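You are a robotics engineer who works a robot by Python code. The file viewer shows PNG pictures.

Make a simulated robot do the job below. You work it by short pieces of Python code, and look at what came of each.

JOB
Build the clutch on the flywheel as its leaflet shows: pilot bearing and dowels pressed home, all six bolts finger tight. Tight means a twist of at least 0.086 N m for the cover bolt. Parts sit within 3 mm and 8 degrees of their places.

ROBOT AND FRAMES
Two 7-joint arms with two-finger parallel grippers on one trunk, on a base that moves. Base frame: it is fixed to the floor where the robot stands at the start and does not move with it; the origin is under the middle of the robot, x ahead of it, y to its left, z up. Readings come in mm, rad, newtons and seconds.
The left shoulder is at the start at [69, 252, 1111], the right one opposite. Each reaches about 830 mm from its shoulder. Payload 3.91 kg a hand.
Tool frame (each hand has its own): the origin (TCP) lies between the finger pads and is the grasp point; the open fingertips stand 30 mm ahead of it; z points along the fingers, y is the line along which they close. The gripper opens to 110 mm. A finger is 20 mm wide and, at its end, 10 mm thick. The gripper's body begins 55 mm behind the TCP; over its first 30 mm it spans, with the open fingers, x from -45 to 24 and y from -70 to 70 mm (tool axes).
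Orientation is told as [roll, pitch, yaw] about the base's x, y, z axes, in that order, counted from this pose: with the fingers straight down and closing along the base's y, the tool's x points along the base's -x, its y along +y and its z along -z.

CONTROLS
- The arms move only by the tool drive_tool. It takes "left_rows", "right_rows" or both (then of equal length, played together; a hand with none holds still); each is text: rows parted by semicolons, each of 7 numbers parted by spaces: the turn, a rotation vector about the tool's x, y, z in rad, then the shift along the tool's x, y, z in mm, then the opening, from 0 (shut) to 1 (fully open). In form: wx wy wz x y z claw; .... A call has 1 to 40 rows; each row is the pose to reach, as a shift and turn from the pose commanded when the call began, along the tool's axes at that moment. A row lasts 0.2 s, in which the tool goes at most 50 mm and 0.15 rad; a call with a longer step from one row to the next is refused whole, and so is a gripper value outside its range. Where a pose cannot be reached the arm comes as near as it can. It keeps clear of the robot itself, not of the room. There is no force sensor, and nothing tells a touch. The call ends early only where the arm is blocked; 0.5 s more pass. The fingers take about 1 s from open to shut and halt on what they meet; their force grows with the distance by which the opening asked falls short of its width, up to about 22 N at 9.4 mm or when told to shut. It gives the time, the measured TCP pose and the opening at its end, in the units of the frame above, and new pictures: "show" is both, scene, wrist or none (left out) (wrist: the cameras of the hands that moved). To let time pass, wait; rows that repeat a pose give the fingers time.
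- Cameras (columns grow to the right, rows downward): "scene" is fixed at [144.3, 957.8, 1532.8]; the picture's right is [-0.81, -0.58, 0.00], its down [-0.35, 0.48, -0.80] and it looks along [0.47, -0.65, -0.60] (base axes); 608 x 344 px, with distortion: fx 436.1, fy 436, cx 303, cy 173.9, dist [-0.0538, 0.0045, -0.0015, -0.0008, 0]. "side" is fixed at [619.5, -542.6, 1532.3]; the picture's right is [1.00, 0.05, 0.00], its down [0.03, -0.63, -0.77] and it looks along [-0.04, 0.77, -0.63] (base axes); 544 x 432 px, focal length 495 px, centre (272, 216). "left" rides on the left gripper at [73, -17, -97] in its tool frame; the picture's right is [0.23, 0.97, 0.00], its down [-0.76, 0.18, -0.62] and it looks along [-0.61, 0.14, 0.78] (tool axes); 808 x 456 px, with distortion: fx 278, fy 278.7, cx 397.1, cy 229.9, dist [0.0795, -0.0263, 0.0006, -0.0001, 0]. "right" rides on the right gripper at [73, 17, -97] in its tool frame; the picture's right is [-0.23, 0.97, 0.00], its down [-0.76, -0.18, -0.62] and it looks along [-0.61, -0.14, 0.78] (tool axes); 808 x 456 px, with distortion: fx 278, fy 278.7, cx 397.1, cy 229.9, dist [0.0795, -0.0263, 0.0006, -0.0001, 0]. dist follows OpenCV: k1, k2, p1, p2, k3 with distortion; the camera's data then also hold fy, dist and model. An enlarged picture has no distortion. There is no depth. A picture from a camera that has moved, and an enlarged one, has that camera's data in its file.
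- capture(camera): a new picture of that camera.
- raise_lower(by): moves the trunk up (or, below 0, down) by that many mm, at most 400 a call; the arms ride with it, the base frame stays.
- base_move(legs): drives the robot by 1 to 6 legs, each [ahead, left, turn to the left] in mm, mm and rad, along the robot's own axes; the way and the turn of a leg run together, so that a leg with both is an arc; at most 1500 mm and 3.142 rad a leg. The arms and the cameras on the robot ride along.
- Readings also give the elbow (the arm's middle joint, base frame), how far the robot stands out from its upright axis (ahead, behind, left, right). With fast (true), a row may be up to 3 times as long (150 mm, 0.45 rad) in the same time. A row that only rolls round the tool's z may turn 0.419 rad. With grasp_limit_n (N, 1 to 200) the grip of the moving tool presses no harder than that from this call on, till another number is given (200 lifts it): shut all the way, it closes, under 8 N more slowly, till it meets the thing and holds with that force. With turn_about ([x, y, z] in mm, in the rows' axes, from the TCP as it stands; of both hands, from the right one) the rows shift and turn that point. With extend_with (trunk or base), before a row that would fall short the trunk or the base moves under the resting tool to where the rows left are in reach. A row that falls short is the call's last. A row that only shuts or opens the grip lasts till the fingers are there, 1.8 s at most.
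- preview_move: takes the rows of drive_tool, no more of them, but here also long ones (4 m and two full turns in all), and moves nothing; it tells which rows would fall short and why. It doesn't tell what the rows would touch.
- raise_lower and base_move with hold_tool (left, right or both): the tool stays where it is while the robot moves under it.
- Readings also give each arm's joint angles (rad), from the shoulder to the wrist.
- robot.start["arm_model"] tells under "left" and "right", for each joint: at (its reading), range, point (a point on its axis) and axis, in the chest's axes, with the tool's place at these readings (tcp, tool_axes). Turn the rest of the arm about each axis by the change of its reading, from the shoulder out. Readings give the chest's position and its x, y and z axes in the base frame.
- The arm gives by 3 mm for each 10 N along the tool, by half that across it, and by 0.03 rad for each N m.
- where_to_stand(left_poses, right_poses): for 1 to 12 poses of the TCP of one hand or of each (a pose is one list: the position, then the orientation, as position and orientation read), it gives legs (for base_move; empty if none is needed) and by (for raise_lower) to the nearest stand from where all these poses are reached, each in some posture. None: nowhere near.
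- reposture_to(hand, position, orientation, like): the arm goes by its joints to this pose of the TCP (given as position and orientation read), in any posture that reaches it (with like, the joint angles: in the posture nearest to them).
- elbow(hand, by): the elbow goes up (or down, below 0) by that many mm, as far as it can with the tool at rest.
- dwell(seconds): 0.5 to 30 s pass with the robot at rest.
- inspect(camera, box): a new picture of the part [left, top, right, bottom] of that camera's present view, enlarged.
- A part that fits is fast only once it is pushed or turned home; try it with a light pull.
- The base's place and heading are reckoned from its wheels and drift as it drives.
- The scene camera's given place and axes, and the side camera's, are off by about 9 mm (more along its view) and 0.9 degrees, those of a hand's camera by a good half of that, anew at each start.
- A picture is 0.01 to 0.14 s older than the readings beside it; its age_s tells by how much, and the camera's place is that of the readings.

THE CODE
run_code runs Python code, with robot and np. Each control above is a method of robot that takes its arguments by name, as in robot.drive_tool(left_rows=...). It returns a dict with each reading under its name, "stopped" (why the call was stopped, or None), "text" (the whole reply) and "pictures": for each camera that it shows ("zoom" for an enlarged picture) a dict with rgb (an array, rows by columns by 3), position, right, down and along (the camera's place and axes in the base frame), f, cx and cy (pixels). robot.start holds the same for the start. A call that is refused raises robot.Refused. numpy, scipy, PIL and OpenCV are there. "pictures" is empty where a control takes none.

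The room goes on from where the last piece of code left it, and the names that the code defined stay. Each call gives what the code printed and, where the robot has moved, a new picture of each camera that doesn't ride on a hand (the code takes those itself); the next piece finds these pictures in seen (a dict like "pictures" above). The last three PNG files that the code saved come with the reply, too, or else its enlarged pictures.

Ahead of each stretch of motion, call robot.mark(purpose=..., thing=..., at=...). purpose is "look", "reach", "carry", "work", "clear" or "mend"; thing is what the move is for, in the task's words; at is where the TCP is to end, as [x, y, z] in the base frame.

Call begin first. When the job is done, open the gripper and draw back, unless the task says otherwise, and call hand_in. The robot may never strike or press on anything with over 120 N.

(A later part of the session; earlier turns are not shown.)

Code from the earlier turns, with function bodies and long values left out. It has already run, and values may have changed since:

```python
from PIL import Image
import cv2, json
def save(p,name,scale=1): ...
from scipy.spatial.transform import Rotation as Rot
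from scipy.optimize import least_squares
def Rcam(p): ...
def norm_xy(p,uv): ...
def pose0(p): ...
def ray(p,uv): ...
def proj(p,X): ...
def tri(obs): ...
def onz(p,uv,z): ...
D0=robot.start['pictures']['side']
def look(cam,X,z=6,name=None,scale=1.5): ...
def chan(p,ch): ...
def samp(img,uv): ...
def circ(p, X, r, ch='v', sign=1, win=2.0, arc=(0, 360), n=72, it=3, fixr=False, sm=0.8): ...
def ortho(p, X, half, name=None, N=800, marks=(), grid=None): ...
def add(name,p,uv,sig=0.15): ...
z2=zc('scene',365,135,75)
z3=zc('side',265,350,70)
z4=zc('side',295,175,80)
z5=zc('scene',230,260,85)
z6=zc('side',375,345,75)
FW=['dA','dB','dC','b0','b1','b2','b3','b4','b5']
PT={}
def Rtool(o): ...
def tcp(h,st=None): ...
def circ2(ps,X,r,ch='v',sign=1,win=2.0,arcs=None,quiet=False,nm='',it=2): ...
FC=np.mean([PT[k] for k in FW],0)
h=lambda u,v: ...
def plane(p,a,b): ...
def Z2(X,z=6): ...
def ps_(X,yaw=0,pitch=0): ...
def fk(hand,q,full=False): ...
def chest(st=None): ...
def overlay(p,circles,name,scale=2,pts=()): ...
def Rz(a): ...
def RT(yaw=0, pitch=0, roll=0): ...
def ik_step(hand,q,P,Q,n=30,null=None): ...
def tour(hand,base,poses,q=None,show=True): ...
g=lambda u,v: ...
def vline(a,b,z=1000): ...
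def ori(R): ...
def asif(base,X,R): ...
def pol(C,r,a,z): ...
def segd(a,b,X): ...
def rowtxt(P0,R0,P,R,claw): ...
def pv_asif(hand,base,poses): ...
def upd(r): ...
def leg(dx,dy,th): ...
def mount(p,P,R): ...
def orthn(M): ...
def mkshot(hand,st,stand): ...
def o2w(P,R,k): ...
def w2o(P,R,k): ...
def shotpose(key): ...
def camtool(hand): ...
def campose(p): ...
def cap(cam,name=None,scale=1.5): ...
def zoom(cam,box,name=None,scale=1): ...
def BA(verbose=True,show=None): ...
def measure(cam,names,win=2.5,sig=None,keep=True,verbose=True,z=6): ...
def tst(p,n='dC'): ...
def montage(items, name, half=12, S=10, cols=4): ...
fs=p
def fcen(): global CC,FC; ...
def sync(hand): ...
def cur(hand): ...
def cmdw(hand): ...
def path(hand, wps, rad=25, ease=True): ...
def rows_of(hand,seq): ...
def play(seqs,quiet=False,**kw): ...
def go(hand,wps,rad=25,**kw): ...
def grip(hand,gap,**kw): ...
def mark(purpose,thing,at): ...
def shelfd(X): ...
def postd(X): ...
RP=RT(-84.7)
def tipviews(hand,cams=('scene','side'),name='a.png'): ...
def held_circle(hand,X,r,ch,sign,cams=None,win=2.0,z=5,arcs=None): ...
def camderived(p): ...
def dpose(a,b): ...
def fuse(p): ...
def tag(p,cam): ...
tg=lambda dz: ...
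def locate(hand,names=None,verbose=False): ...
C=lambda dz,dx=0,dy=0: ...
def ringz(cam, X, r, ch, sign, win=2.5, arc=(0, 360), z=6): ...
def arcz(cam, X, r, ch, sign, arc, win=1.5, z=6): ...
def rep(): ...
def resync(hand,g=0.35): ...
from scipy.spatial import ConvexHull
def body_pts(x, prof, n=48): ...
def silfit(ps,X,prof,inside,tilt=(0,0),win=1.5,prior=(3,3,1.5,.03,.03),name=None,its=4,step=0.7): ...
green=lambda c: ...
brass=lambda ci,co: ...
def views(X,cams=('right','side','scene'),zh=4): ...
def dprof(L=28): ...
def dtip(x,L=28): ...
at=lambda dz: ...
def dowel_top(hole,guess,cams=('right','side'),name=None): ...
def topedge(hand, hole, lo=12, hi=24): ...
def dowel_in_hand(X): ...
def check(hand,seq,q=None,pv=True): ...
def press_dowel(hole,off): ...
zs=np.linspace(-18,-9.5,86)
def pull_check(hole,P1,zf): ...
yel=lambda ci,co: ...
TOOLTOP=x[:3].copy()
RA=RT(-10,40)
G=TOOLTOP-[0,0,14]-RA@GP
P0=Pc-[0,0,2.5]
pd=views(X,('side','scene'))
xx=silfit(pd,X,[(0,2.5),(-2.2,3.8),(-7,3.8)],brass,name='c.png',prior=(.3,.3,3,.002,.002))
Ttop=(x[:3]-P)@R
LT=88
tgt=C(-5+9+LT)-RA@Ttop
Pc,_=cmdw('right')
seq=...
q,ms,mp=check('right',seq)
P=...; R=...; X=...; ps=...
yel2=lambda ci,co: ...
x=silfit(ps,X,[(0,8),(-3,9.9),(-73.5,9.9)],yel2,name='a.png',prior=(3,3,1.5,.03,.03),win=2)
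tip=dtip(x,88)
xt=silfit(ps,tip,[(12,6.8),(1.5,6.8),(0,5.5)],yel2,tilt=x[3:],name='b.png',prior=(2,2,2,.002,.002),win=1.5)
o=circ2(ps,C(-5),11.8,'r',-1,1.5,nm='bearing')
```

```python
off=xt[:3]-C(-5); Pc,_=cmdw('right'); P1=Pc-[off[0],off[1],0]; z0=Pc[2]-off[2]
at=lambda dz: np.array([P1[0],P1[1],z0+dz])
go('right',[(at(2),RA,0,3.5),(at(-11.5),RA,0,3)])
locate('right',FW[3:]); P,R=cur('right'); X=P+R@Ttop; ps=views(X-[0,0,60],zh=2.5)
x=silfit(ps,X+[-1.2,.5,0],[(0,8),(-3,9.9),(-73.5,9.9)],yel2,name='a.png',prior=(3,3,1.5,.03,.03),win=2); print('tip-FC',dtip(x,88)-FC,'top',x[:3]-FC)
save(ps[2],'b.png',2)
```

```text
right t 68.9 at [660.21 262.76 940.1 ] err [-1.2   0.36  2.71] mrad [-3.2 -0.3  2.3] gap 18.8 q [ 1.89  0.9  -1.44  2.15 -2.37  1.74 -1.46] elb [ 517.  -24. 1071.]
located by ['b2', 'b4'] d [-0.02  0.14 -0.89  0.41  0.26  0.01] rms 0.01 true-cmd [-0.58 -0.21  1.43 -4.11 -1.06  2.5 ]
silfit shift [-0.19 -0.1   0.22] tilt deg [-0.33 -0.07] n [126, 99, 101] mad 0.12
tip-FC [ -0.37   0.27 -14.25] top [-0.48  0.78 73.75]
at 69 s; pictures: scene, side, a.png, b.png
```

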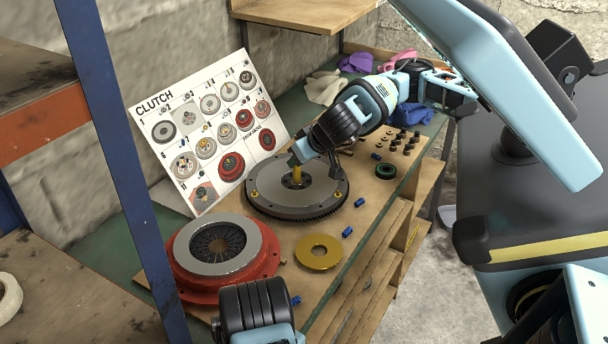

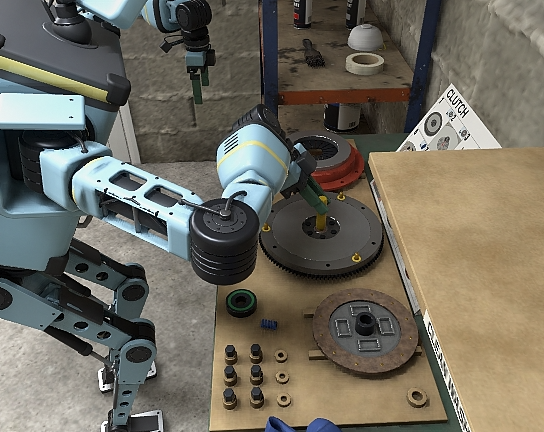

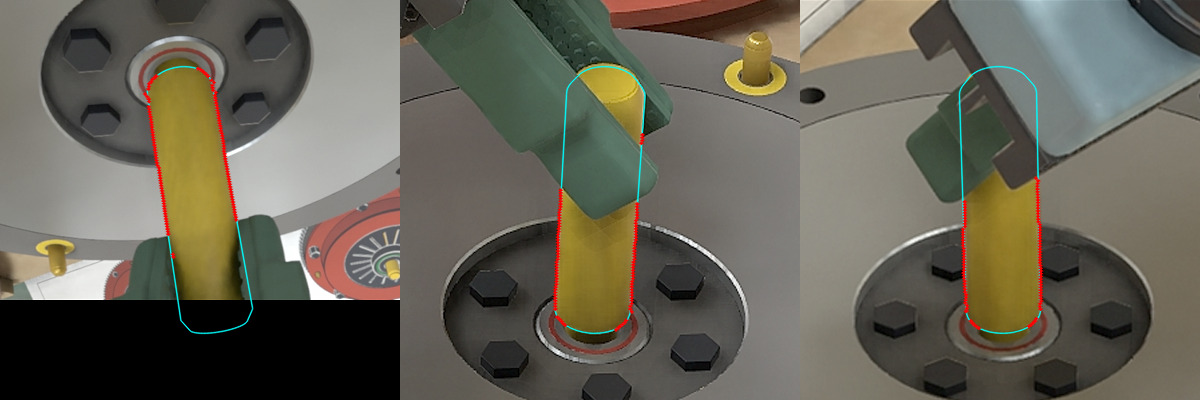

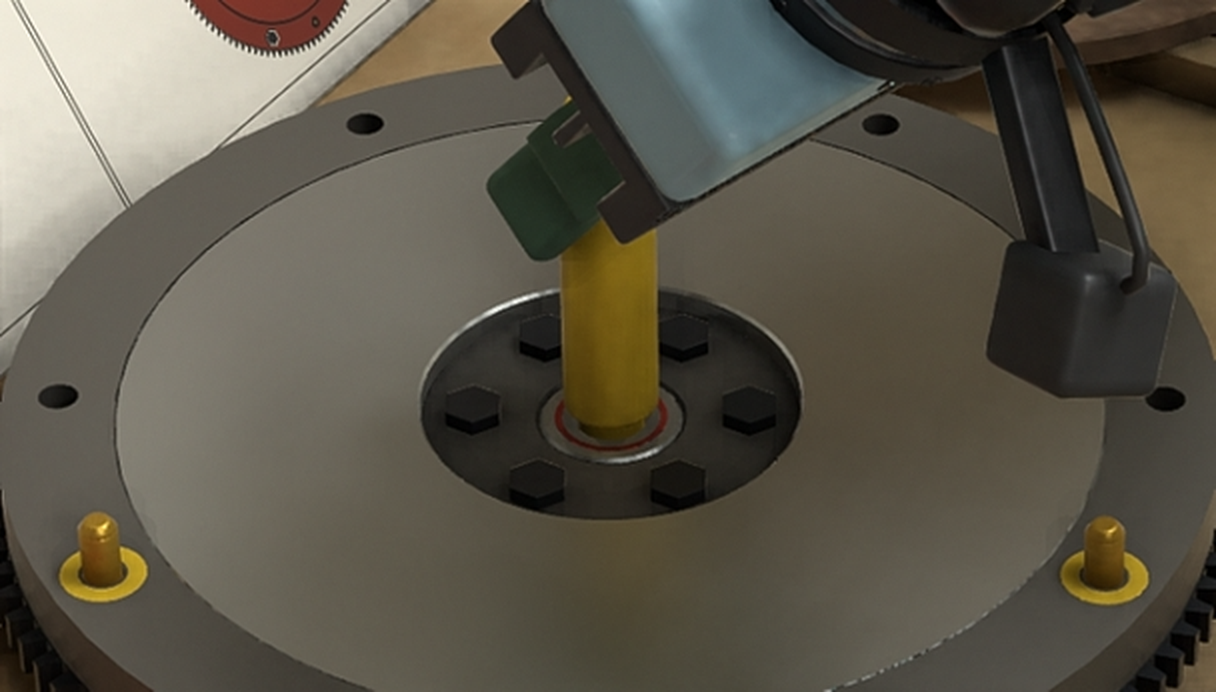

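```python
DH=np.array([740.8,9.5,872.]); cap('side'); pd=look('side',DH-[0,0,12],4)
fs['cam']='scene'
# rivets: side view now, scene view from before
rv_s=[]
for a in np.arange(12)*30+20.3:
    X=pol(DH,75,a,850.5); f=circ(pd,X,2.2,'y',-1,2.0)
    if f: rv_s.append((a,f))
print([(a,(f['X']-pol(DH,75,a,850.5))[:2].round(1),round(f['r'],1)) for a,f in rv_s])
z2['cam']='scene'; z6['cam']='side'
overlay(pd,[(*DH,16),(*DH,10.5),(*DH[:2],850.5,90),(*DH[:2],850.5,60),(*DH[:2],848,16)],'a.png')
overlay(z2,[(*DH,16),(*DH,10.5),(*DH[:2],850.5,90),(*DH[:2],850.5,60),(*DH[:2],848,16)],'b.png');
```

```text
[(np.float64(20.3), array([0. , 0.8]), np.float64(0.8)), (np.float64(50.3), array([-1.1, -0.8]), np.float64(2.8)), (np.float64(80.3), array([-0.5, -1.9]), np.float64(2.0)), (np.float64(110.3), array([-0.9,  0.2]), np.float64(1.4)), (np.float64(140.3), array([-0.3, -2.1]), np.float64(2.4)), (np.float64(170.3), array([ 0.2, -0.5]), np.float64(1.5)), (np.float64(200.3), array([0.4, 1. ]), np.float64(1.6)), (np.float64(230.3), array([-1.1,  0.1]), np.float64(3.2)), (np.float64(260.3), array([ 0.3, -0.2]), np.float64(1.9)), (np.float64(290.3), array([-0.6,  0.5]), np.float64(1.6)), (np.float64(320.3), array([0.9, 0.9]), np.float64(1.5)), (np.float64(350.3), array([0.8, 0.9]), np.float64(1.2))]
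at 69 s; pictures: a.png, b.png
```

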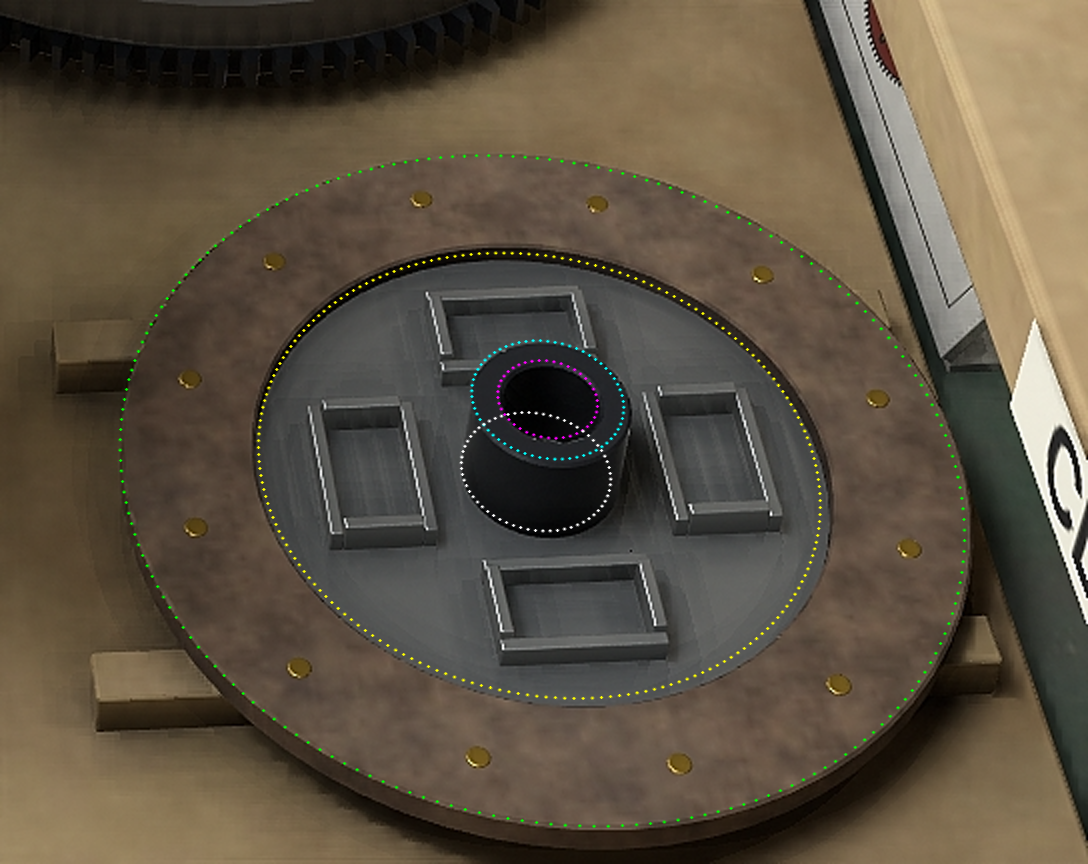

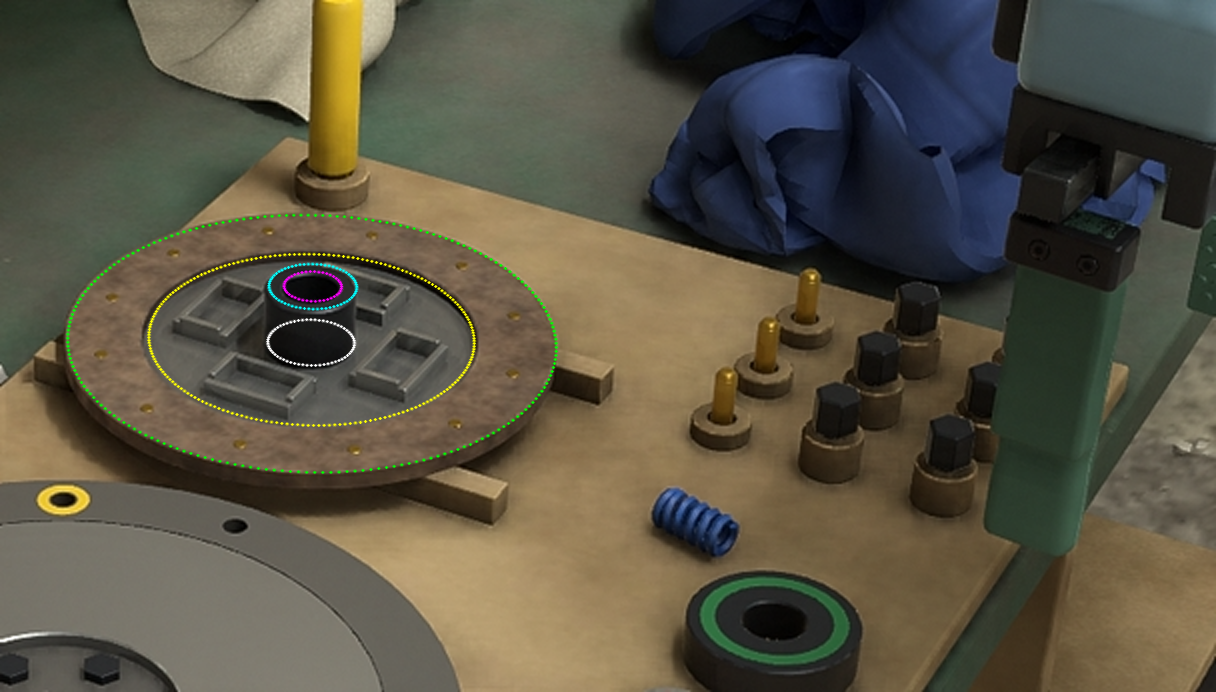

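```python
from scipy import ndimage as ndi
def blobs(p,ch,thr,amin=6,amax=2000):
    a=chan(p,ch); l,n=ndi.label(a>thr); out=[]
    for i in range(1,n+1):
        m=l==i
        if amin<=m.sum()<=amax: y_,x_=np.nonzero(m); out.append([x_.mean()+.5,y_.mean()+.5])
    return np.array(out)
def rivets(p,Cc,z,thr=45):
    a=p['rgb'].astype(float); m=((a[...,1]-a[...,2])/(a[...,1]+a[...,2]+10)>0.33); l,n=ndi.label(ndi.binary_closing(m)); out={}
    for i in range(1,n+1):
        y_,x_=np.nonzero(l==i)
        if len(x_)<5 or len(x_)>3000: continue
        uv=np.array([x_.mean()+.5,y_.mean()+.5]); X=onz(p,uv,z); d=X-Cc
        if 72<np.hypot(d[0],d[1])<81: out[int(round((np.degrees(np.arctan2(d[1],d[0]))-20)/30))%12]=(uv,X)
    return out
r1=rivets(pd,DH,850.5); r2=rivets(z2,DH,850.5)
RV=np.array([tri([(pd,r1[k][0]),(z2,r2[k][0])])[0] for k in r1 if k in r2]); print(len(r1),len(r2),RV)
q=least_squares(lambda q:np.hypot(*(RV[:,:2]-q[:2]).T)-q[2],[740,9,76]).x; DC0=np.array([q[0],q[1],RV[:,2].mean()]); print(DC0,q[2],np.degrees(np.arctan2(RV[:,1]-q[1],RV[:,0]-q[0]))%30)
o=circ2([pd,z2],[*DC0[:2],871.5],10.4,'v',1,1.5,nm='hub bore')
ortho(pd,[*DC0[:2],DC0[2]+2],65,'a.png',N=900,grid=10);ortho(z2,[*DC0[:2],DC0[2]+2],65,'b.png',N=900,grid=10);
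```

```text
12 12 [[721.45  84.65 850.87]
 [761.63  84.87 851.08]
 [686.46  64.33 851.11]
 [796.58  64.72 850.92]
 [666.58  29.43 850.89]
 [817.1   30.03 850.86]
 [666.77 -11.02 850.85]
 [817.16 -10.39 851.12]
 [687.01 -45.73 850.92]
 [797.18 -45.45 851.07]
 [722.04 -65.77 850.83]
 [762.43 -65.57 851.08]]
[741.88   9.51 850.97] 77.8803492495237 [15.21 15.31 15.31 15.26 15.19 15.26 15.29 15.19 15.19 15.18 15.23 15.31]
hub bore [741.64   9.39 870.43] r [10.38 10.25] e [0.03 0.03] mad [0.1  0.07]
at 69 s; pictures: a.png, b.png
```

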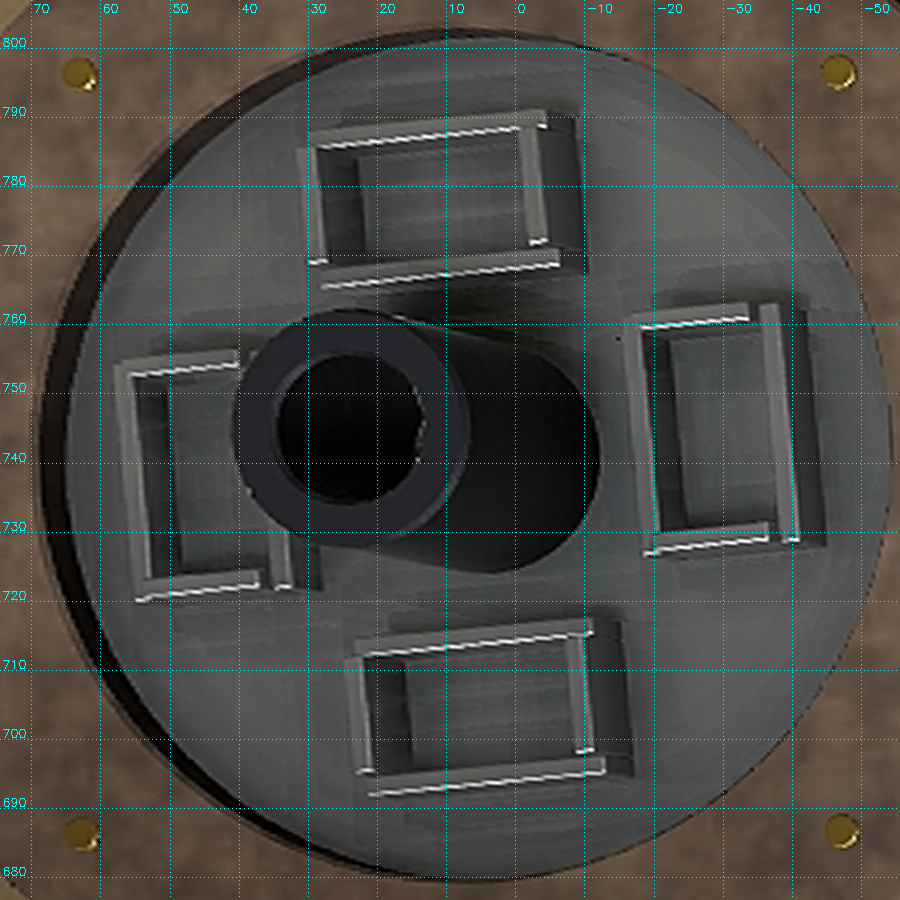

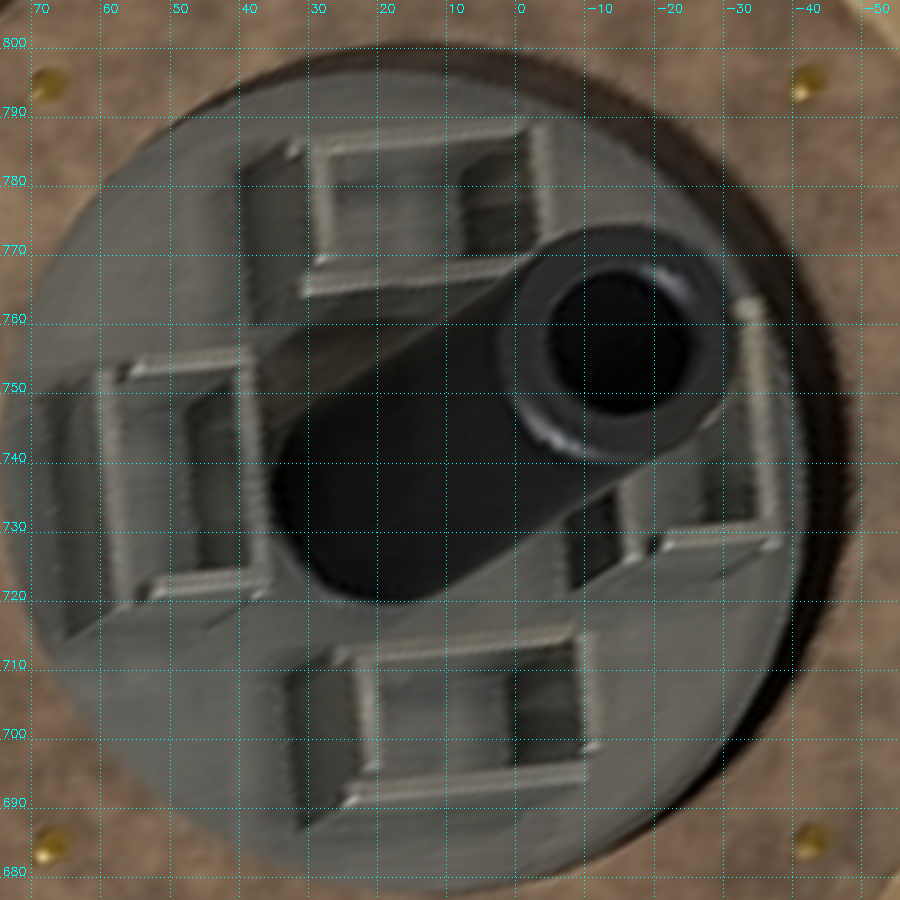

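```python
Pc,_=cmdw('right'); P0=Pc+[0,0,1.6]
mark('clear','alignment tool',P0-RA[:,2]*45)
play({'right':[(P0,RA,0),(P0,RA,34/110),(P0,RA,40/110)]},quiet=True)
RB=RT(5.3,25); HUB=np.array([741.75,9.45,870.4])
# lowest finger corner (tool 10,0,30) at z=855; hub axis 5 mm ahead of that corner
corner=np.array([*(HUB[:2]-5*Rz(5.3)[:2,0]),855.0]); G=corner-RB@[10,0,30]; print(G,'hub top in tool',(HUB-G)@RB)
seq=path('right',[(P0-RA[:,2]*45,RA,42,25),(np.array([680,90,950]),RT(0,30),48),(G+[-8,0,35],RB,48),(G,RB,48,14)],rad=25)
q,ms,mp=check('right',seq)
if ms>10:
    mark('reach','friction disc',G); play({'right':seq})
    X=C(73.75); ps=views(X-[0,0,35],('side','scene'))
    x=silfit(ps,X,[(0,8),(-3,9.9),(-73.5,9.9)],yel2,name='a.png',prior=(3,3,1.5,.03,.03),win=2); print('tip-FC',dtip(x,88)-FC,'top',x[:3]-FC); TOP=x[:3].copy()
    cap('right'); P,R=cur('right'); p=look('right',HUB,2.5,'b.png'); f=circ(p,HUB,10.4,'v',1,2.5); print('hub',f['X']-HUB,f['r'],f['mad'],(f['X']-P)@R)
    look('side',HUB,6,'c.png',2)
```

```text
[733.17   8.65 886.42] hub top in tool [-1.04  0.   18.16]
rows 12 clear of shelf 49 post 371 joint margin 0.24 err 0 q [ 1.95  1.46 -1.6   1.76 -1.87  1.06 -2.49] elbow [ 394. -160. 1106.] every row is in reach
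right t 72.8 at [734.76   8.85 887.8 ] err [1.59 0.19 1.38] mrad [1.7 1.5 1.7] gap 48.5 q [ 1.73  1.46 -1.36  1.76 -1.88  1.09 -2.52] elb [ 391. -157. 1096.]
silfit shift [-0.32  0.14  1.1 ] tilt deg [0.6  0.47] n [119, 184] mad 0.09
tip-FC [ -1.04   1.05 -13.14] top [-0.32  0.14 74.85]
hub [ 0.97 -0.09  0.  ] 10.190913726190017 0.043775815810855434 [-0.79 -0.28 18.56]
at 73 s; pictures: scene, side, a.png, b.png, c.png
```

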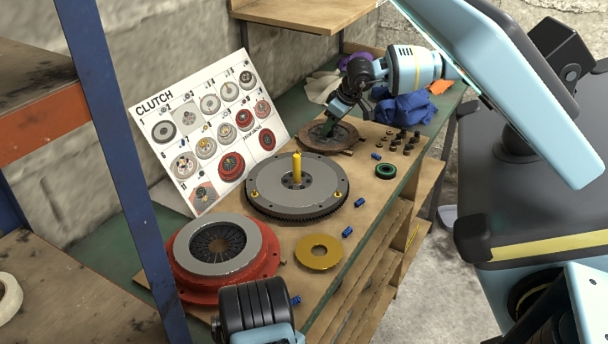

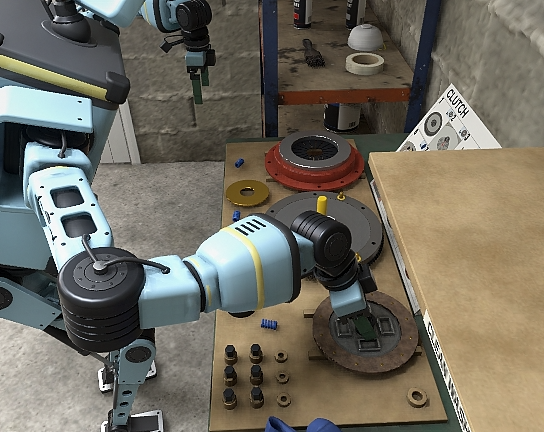

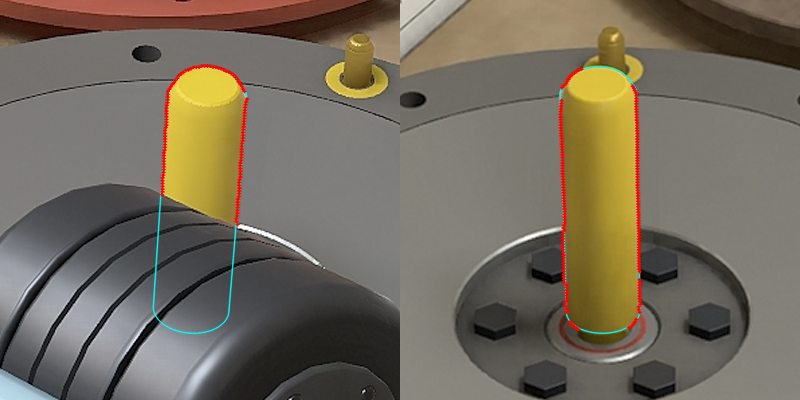

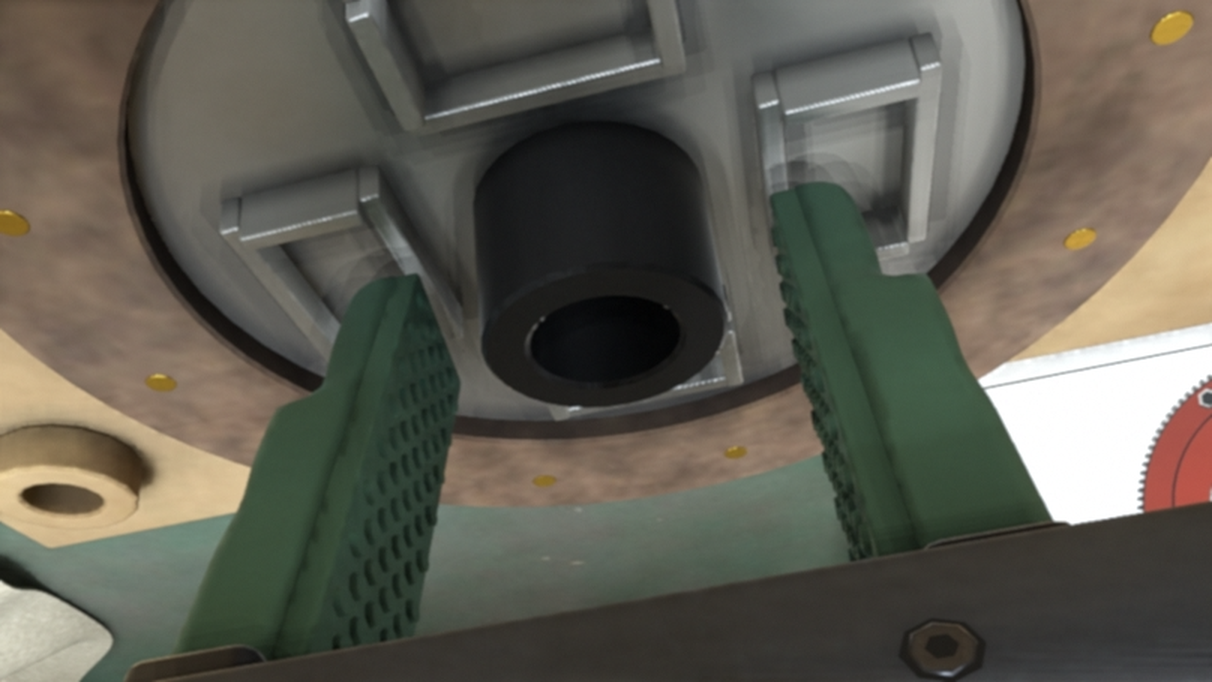

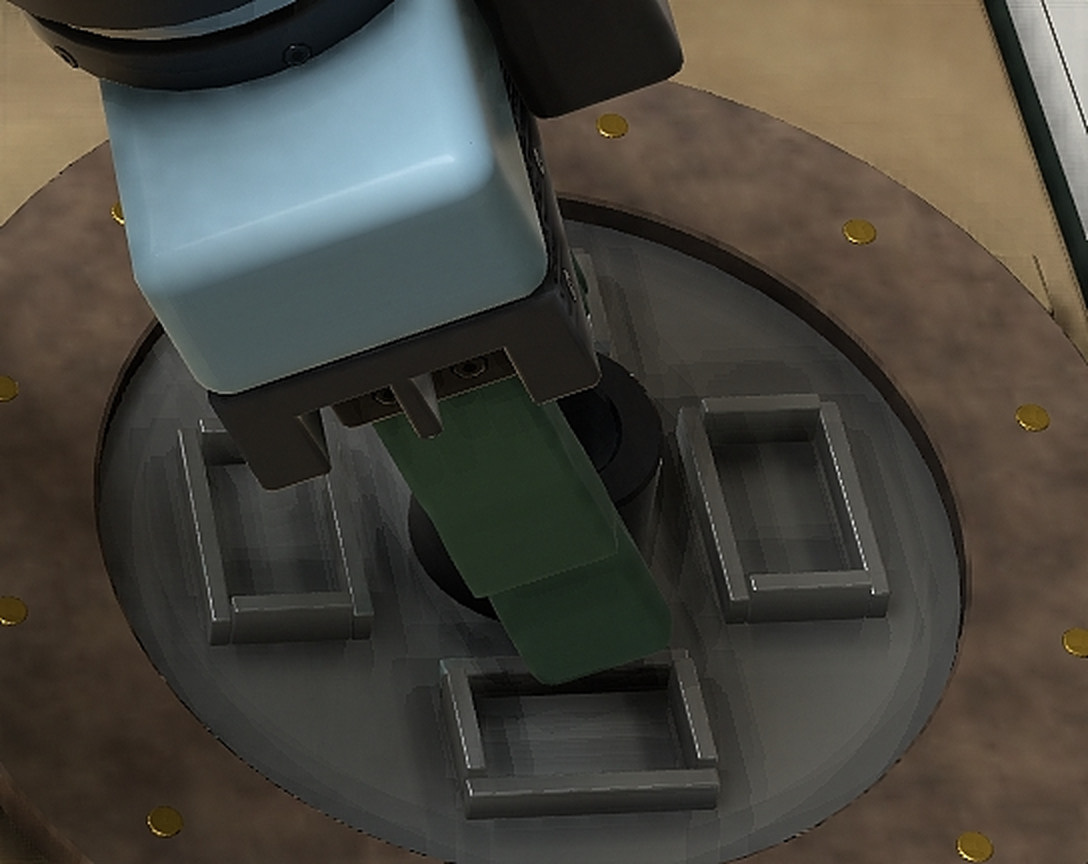

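```python
o=circ2(ps,TOP,7.7,'v',0,1.2,nm='tool top'); print(o[0]-FC)
Th=(f['X']-P)@R; Th[1]=0
grip('right',0)
Pc,_=cmdw('right'); hub2=np.array([TOP[0],TOP[1],TOP[2]+7+28.5]); tgt=hub2-RB@Th
seq=path('right',[(Pc+[0,0,20],RB,0,10),(Pc+[-15,15,58],RB,0,25),(np.array([680,110,tgt[2]+8]),RB,0,35),(tgt+[0,0,6],RB,0,35),(tgt,RB,0,8)],rad=30)
q,ms,mp=check('right',seq); print(np.array([s[0]+RB@Th-[0,0,28.5] for s in seq]).round(0).tolist())
if ms>10:
    mark('carry','friction disc',tgt-[0,0,83]); play({'right':seq})
    cap('right','a.png'); P,R=cur('right'); Hh=P+R@Th
    ps=[look(c,Hh-[0,0,20],3.5) for c in('side','scene') if cap(c)]
    save(ps[0],'b.png',2);save(ps[1],'c.png',2)
```

```text
tool top [671.82 259.82 939.64] r [8.31 8.1 ] e [0.01 0.01] mad [0.11 0.06]
[-0.35  0.12 74.66]
right t 73.4 at [734.76   8.65 887.9 ] err [ 1.59 -0.01  1.48] mrad [1.7 1.5 1.7] gap 33.7 q [ 1.73  1.46 -1.36  1.76 -1.88  1.09 -2.52] elb [ 391. -157. 1096.]
rows 13 clear of shelf 39 post 393 joint margin 0.34 err 0 q [ 1.96  0.96 -1.28  2.04 -1.96  1.66 -1.87] elbow [ 510.  -41. 1099.] every row is in reach
[[742.0, 9.0, 846.0], [741.0, 10.0, 857.0], [737.0, 14.0, 872.0], [729.0, 24.0, 893.0], [718.0, 45.0, 912.0], [706.0, 72.0, 930.0], [694.0, 100.0, 946.0], [686.0, 131.0, 954.0], [682.0, 165.0, 954.0], [679.0, 200.0, 954.0], [675.0, 234.0, 953.0], [672.0, 259.0, 951.0], [672.0, 260.0, 947.0]]
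right t 76.4 at [663.42 260.98 990.7 ] err [ 0.11  1.93 -1.12] mrad [1.1 8.5 1.7] gap 33.7 q [ 2.04  0.96 -1.35  2.04 -1.92  1.64 -1.86] elb [ 508.  -41. 1107.]
at 76 s; pictures: scene, side, a.png, b.png, c.png
```

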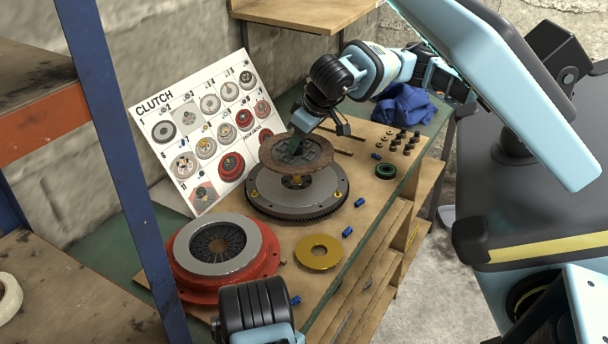

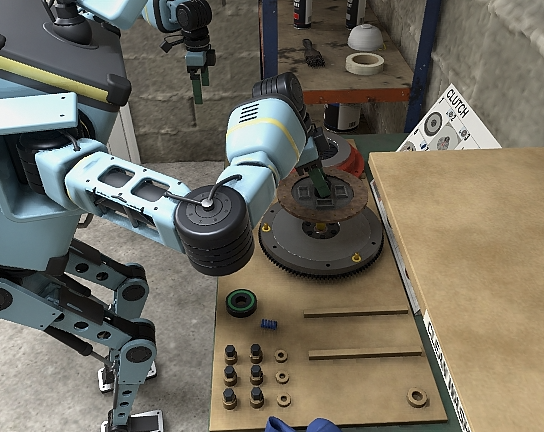

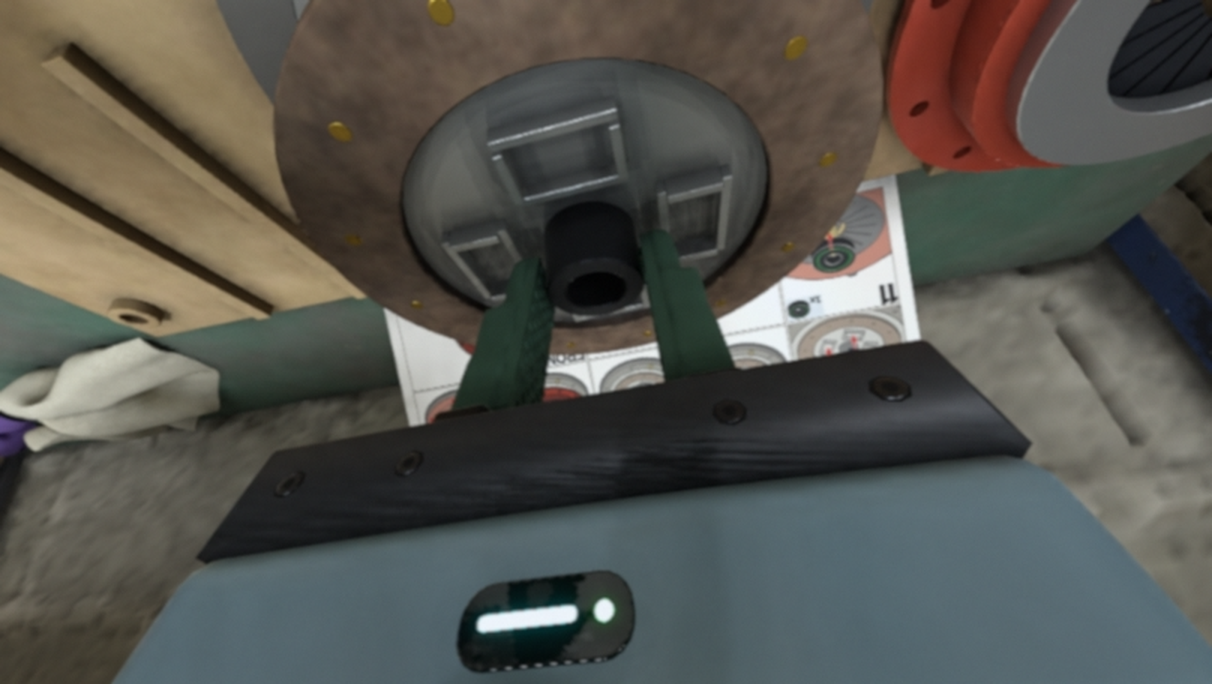

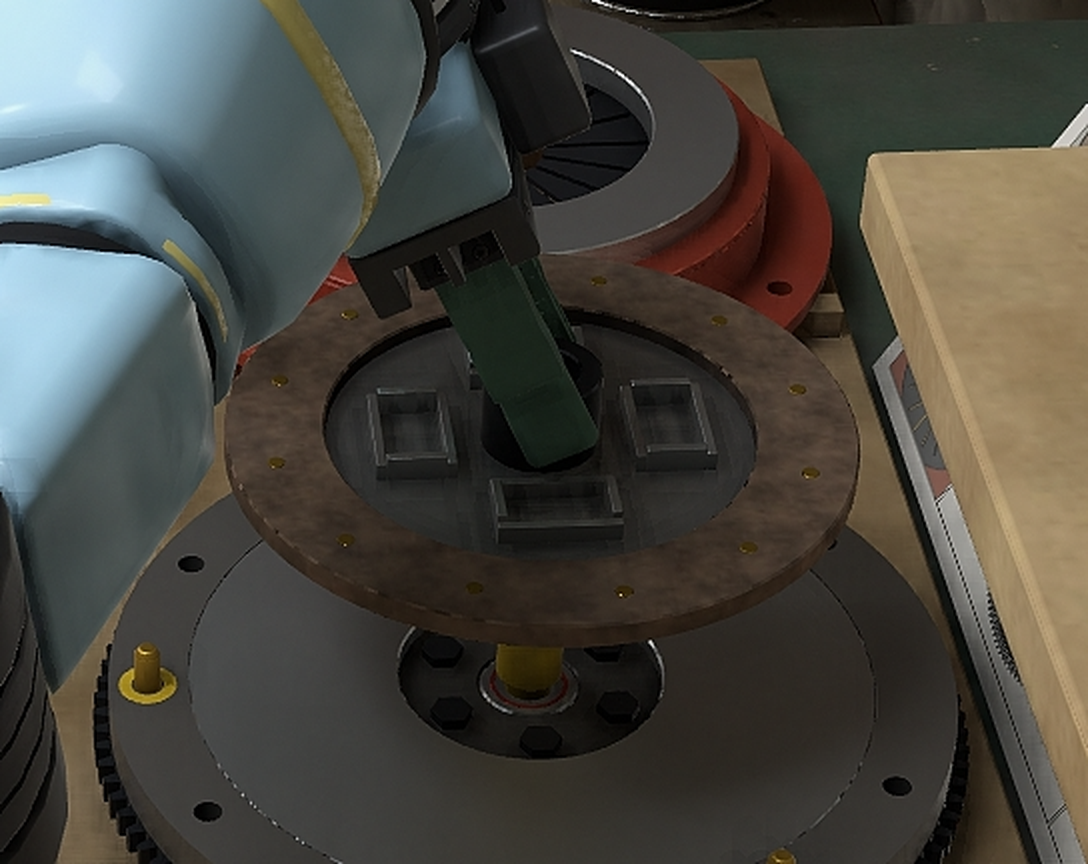

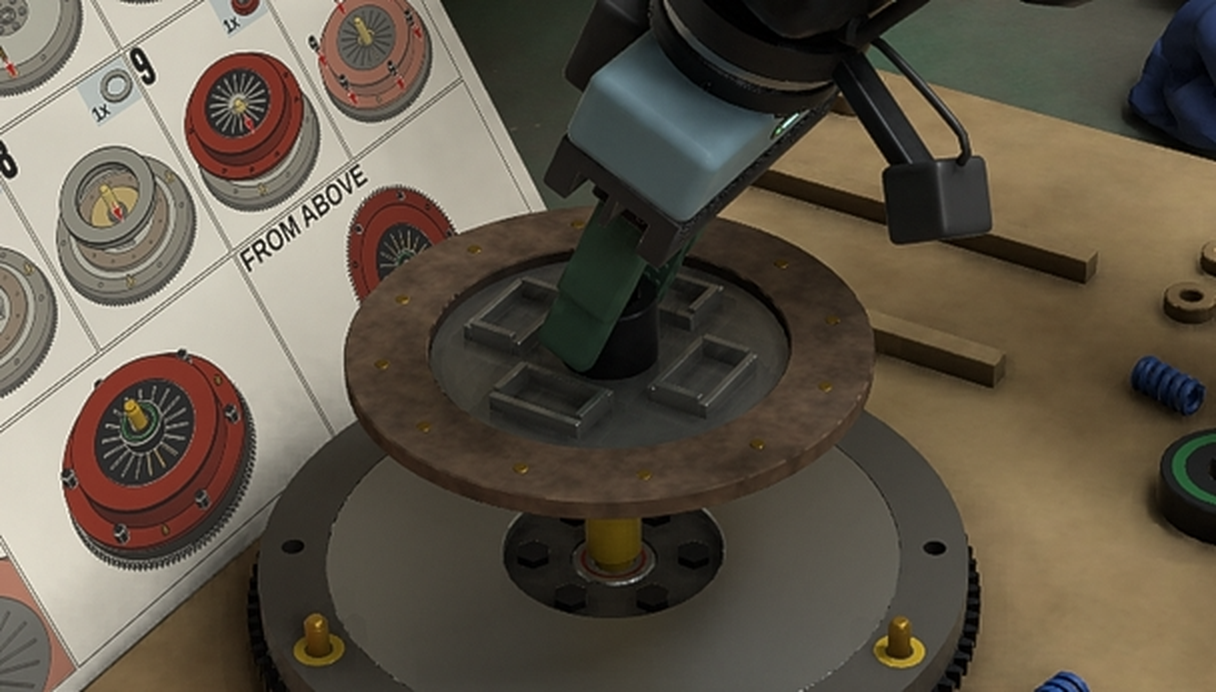

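```python
def disc_pose(guess,cams=('side','scene'),z=3.8):
    ps=[look(c,guess,z) for c in cams if cap(c)]; rs=[rivets(p,guess,guess[2]) for p in ps]
    ang=lambda k: np.radians(15.25+30*k)
    def res(x):
        Rm=Rot.from_rotvec(x[3:]).as_matrix(); out=[]
        for p,r in zip(ps,rs):
            for k,(uv,_) in r.items():
                X=x[:3]+Rm@[77.88*np.cos(ang(k)),77.88*np.sin(ang(k)),0]; out.append((proj(p,X)[0]-uv)*np.linalg.norm(X-campose(p)[0])/p['f'])
        return np.concatenate(out)
    s=least_squares(res,np.r_[guess,0,0,0],loss='cauchy',f_scale=.2,x_scale=[1,1,1,.01,.01,.01])
    print('disc-FC',s.x[:3]-FC,'deg',np.degrees(s.x[3:]),'n',[len(r) for r in rs],'mad %.2f'%np.median(abs(s.fun))); return s.x
xd=disc_pose(Hh-[0,0,19.4]); Rm=Rot.from_rotvec(xd[3:]).as_matrix()
bore=xd[:3]+Rm@[-.15,-.05,-8.5]; print('bore bottom - tool top',bore-o[0])
```

```text
disc-FC [-1.34  1.68 90.43] deg [ 0.05  0.07 -0.05] n [11, 11] mad 0.07
bore bottom - tool top [-1.15  1.51  7.27]
at 76 s; pictures: 661_zoom.png, 663_zoom.png
```

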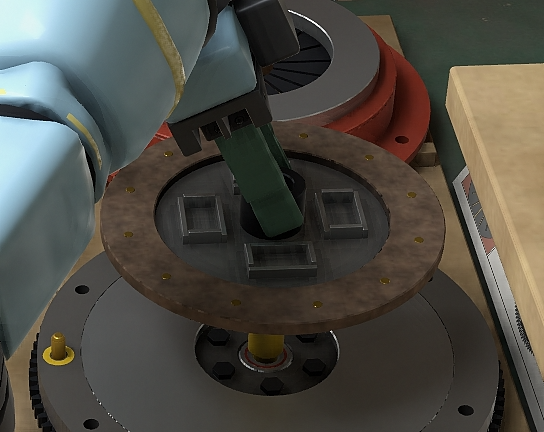

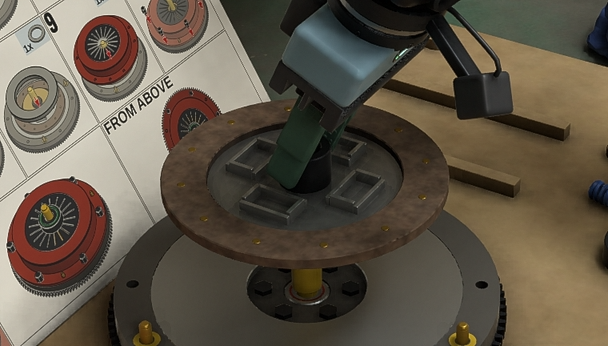

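```python
off=bore-o[0]; Pc,_=cmdw('right'); P1=Pc-[off[0],off[1],0]
go('right',[(P1-[0,0,5],RB,0,3),(P1-[0,0,14],RB,0,4),(P1-[0,0,45],RB,0,9)])
xd=disc_pose(xd[:3]-[off[0],off[1],45])
cap('right','a.png');
```

```text
right t 78.5 at [665.24 257.39 945.9 ] err [ 0.76 -0.15 -0.92] mrad [1.1 8.5 1.7] gap 33.7 q [ 1.95  0.98 -1.38  2.05 -2.01  1.56 -1.85] elb [ 503.  -48. 1089.]
disc-FC [ 1.12 -2.02 45.27] deg [ 0.08  0.06 -0.04] n [11, 11] mad 0.06
at 79 s; pictures: scene, side, a.png
```

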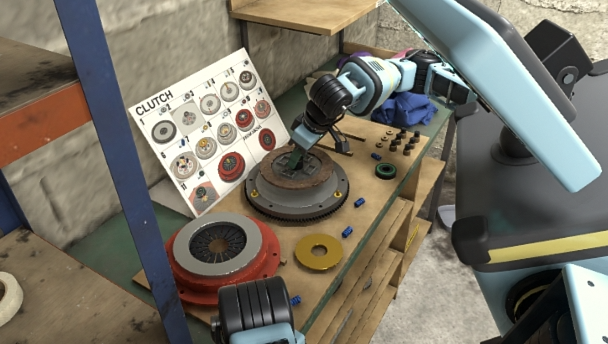

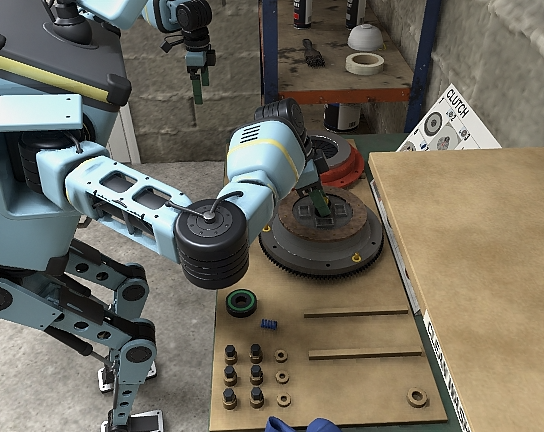

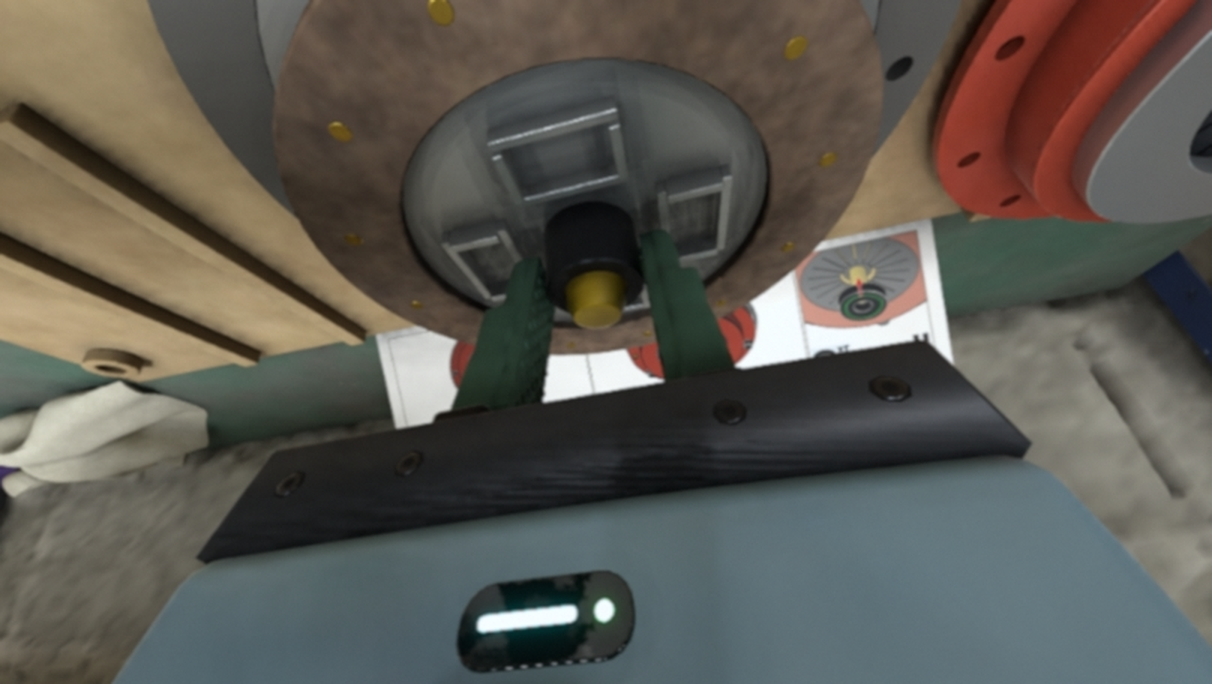

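```python
off=xd[:3]-FC; Pc,_=cmdw('right'); P1=Pc-[off[0]-.1,off[1],0]
go('right',[(P1-[0,0,6],RB,0,4),(P1-[0,0,28],RB,0,9),(P1-[0,0,off[2]-8.5+1.0],RB,0,4)])
xd=disc_pose(C(8.5))
cap('right','a.png');
```

```text
right t 80.3 at [663.32 259.78 908.9 ] err [-0.13  0.22 -0.15] mrad [1.1 8.5 1.7] gap 33.7 q [ 1.88  0.98 -1.42  2.05 -2.09  1.5  -1.82] elb [ 503.  -49. 1075.]
disc-FC [-0.31  0.28  8.58] deg [ 0.08  0.1  -0.02] n [11, 11] mad 0.07
at 80 s; pictures: scene, side, a.png
```

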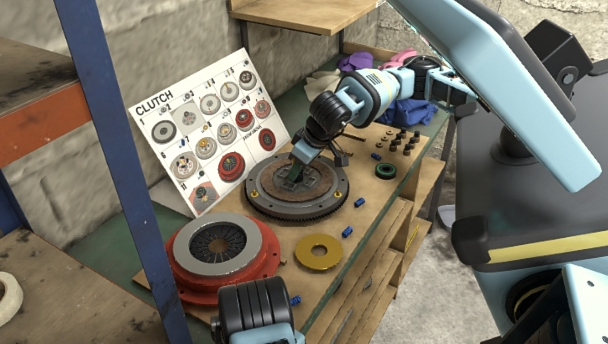

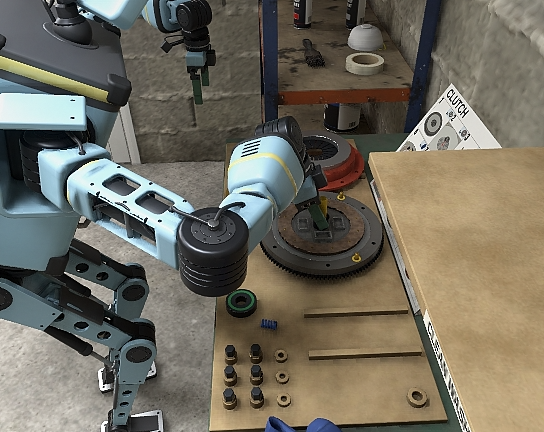

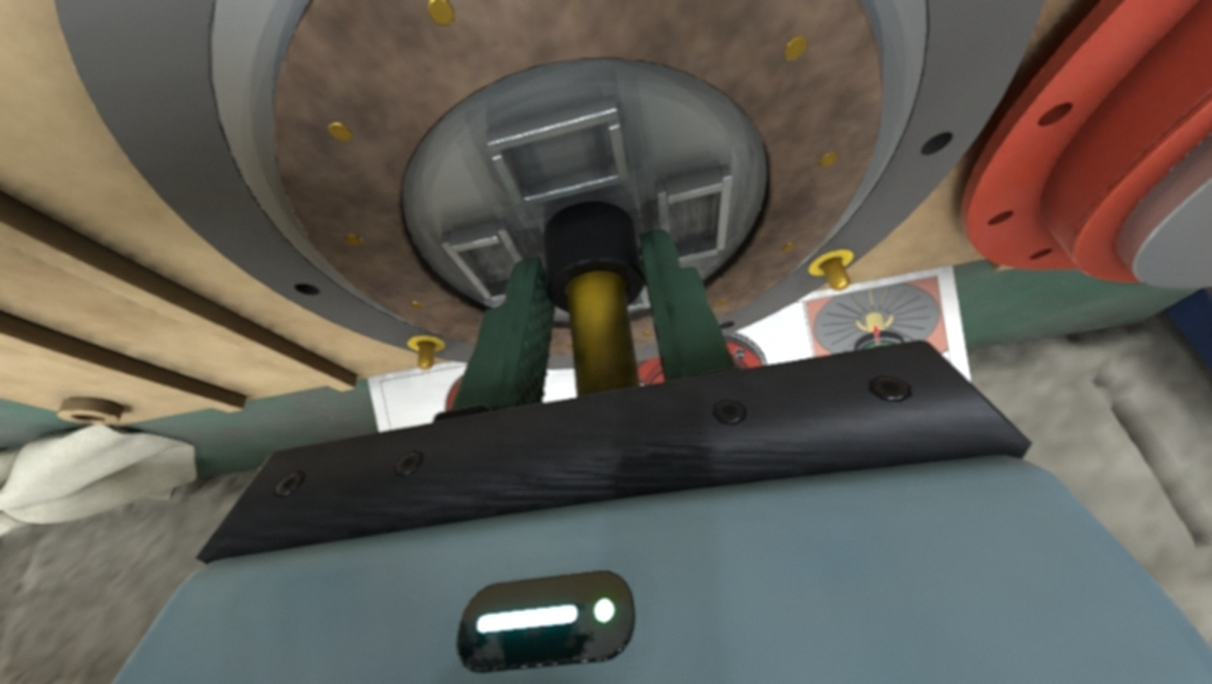

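```python
def cyl_pts(x,R_,L_,n=36):
    t=np.linspace(0,2*np.pi,n,endpoint=False); P=np.concatenate([np.c_[np.full(n,s*L_/2),R_*np.cos(t),R_*np.sin(t)] for s in(-1,1)])
    return x[:3]+P@Rz(x[3]).T
def bluemask(p,X,rad=24):
    a=p['rgb'].astype(float); m=(a[...,2]>1.45*a[...,0]+6)&(a[...,2]>1.25*a[...,1])
    uv=proj(p,X)[0]; k=p['f']/((X-campose(p)[0])@campose(p)[1])[2]; yy,xx=np.mgrid[:m.shape[0],:m.shape[1]]
    m&=np.hypot(xx-uv[0],yy-uv[1])<rad*k*1.2; m=ndi.binary_opening(m); l,n=ndi.label(ndi.binary_dilation(m,iterations=max(2,int(k))))
    if n==0: return None,k
    big=np.argmax(np.bincount(l[m]))
    y_,x_=np.nonzero(m&(l==big)); return np.c_[x_+.5,y_+.5],k
DIRS=np.array([np.cos(np.arange(48)*np.pi/24),np.sin(np.arange(48)*np.pi/24)])
def spring_fit(ps,X,yaw,RL=None,zfix=None,name=None):
    ms=[bluemask(p,X) for p in ps]; ok=[i for i,m in enumerate(ms) if m[0] is not None and len(m[0])>100]; ps=[ps[i] for i in ok];ms=[ms[i] for i in ok]
    H=[(m@DIRS).max(0)+.5 for m,k in ms]
    def res(x):
        R_,L_=RL if RL else x[4:6]; B=cyl_pts(x,R_,L_)
        return np.concatenate([((proj(p,B)@DIRS).max(0)-h_)/m[1] for p,h_,m in zip(ps,H,ms)]+[[(x[4]-7.3)*.05,(x[5]-25)*.05,(x[2]-zfix)*20 if zfix else 0]])
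    s=min((least_squares(res,np.r_[X,yaw+d,7.3,25],loss='soft_l1',f_scale=.4,x_scale=[1,1,1,4,1,1]) for d in(-20,0,20)),key=lambda s:s.cost); x=s.x
    print('spring',x,'views',len(ps),'mad %.2f'%np.median(abs(s.fun)))
    if name:
        T=[]
        for p,m in zip(ps,ms):
            uv=proj(p,cyl_pts(x,*(RL if RL else x[4:6]))); c=uv.mean(0); S=200/(24*m[1])
            im=cv2.warpAffine(p['rgb'],np.array([[S,0,200-S*(c[0]-.5)-.5],[0,S,200-S*(c[1]-.5)-.5]]),(400,400),flags=cv2.INTER_CUBIC)
            cv2.polylines(im,[(((uv[ConvexHull(uv).vertices]-c)*S+199.5)*16).astype(int)],True,(0,255,255),1,cv2.LINE_AA,4); T.append(im)
        if name is True: return x,np.hstack(T)
        Image.fromarray(np.hstack(T)).save(name)
    return x
for p_,c_ in((z3,'side'),(z4,'side'),(zs,'scene'),(z5,'scene')): p_['cam']=c_
cap('scene'); SPR={}; ims=[]
D0['cam']='side'
for i,(X,yaw,old) in enumerate([([576,17,839],0,z3),([514,216,839],85,D0),([484,320,839],95,z4),([467,541,839],65,z4)]):
    X=np.array(X,float); x,im=spring_fit([look('scene',X,6),old],X,yaw,name=True); SPR[i]=x; ims.append(im)
Image.fromarray(np.vstack(ims[:2])).save('a.png');Image.fromarray(np.vstack(ims[2:])).save('b.png')
```

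```text
Traceback (most recent call last):
  File "code76", line 30, in <module>
    for p_,c_ in((z3,'side'),(z4,'side'),(zs,'scene'),(z5,'scene')): p_['cam']=c_
                                                                     ~~^^^^^^^
IndexError: only integers, slices (`:`), ellipsis (`...`), numpy.newaxis (`None`) and integer or boolean arrays are valid indices
at 80 s; pictures: none, as the robot has not moved
```

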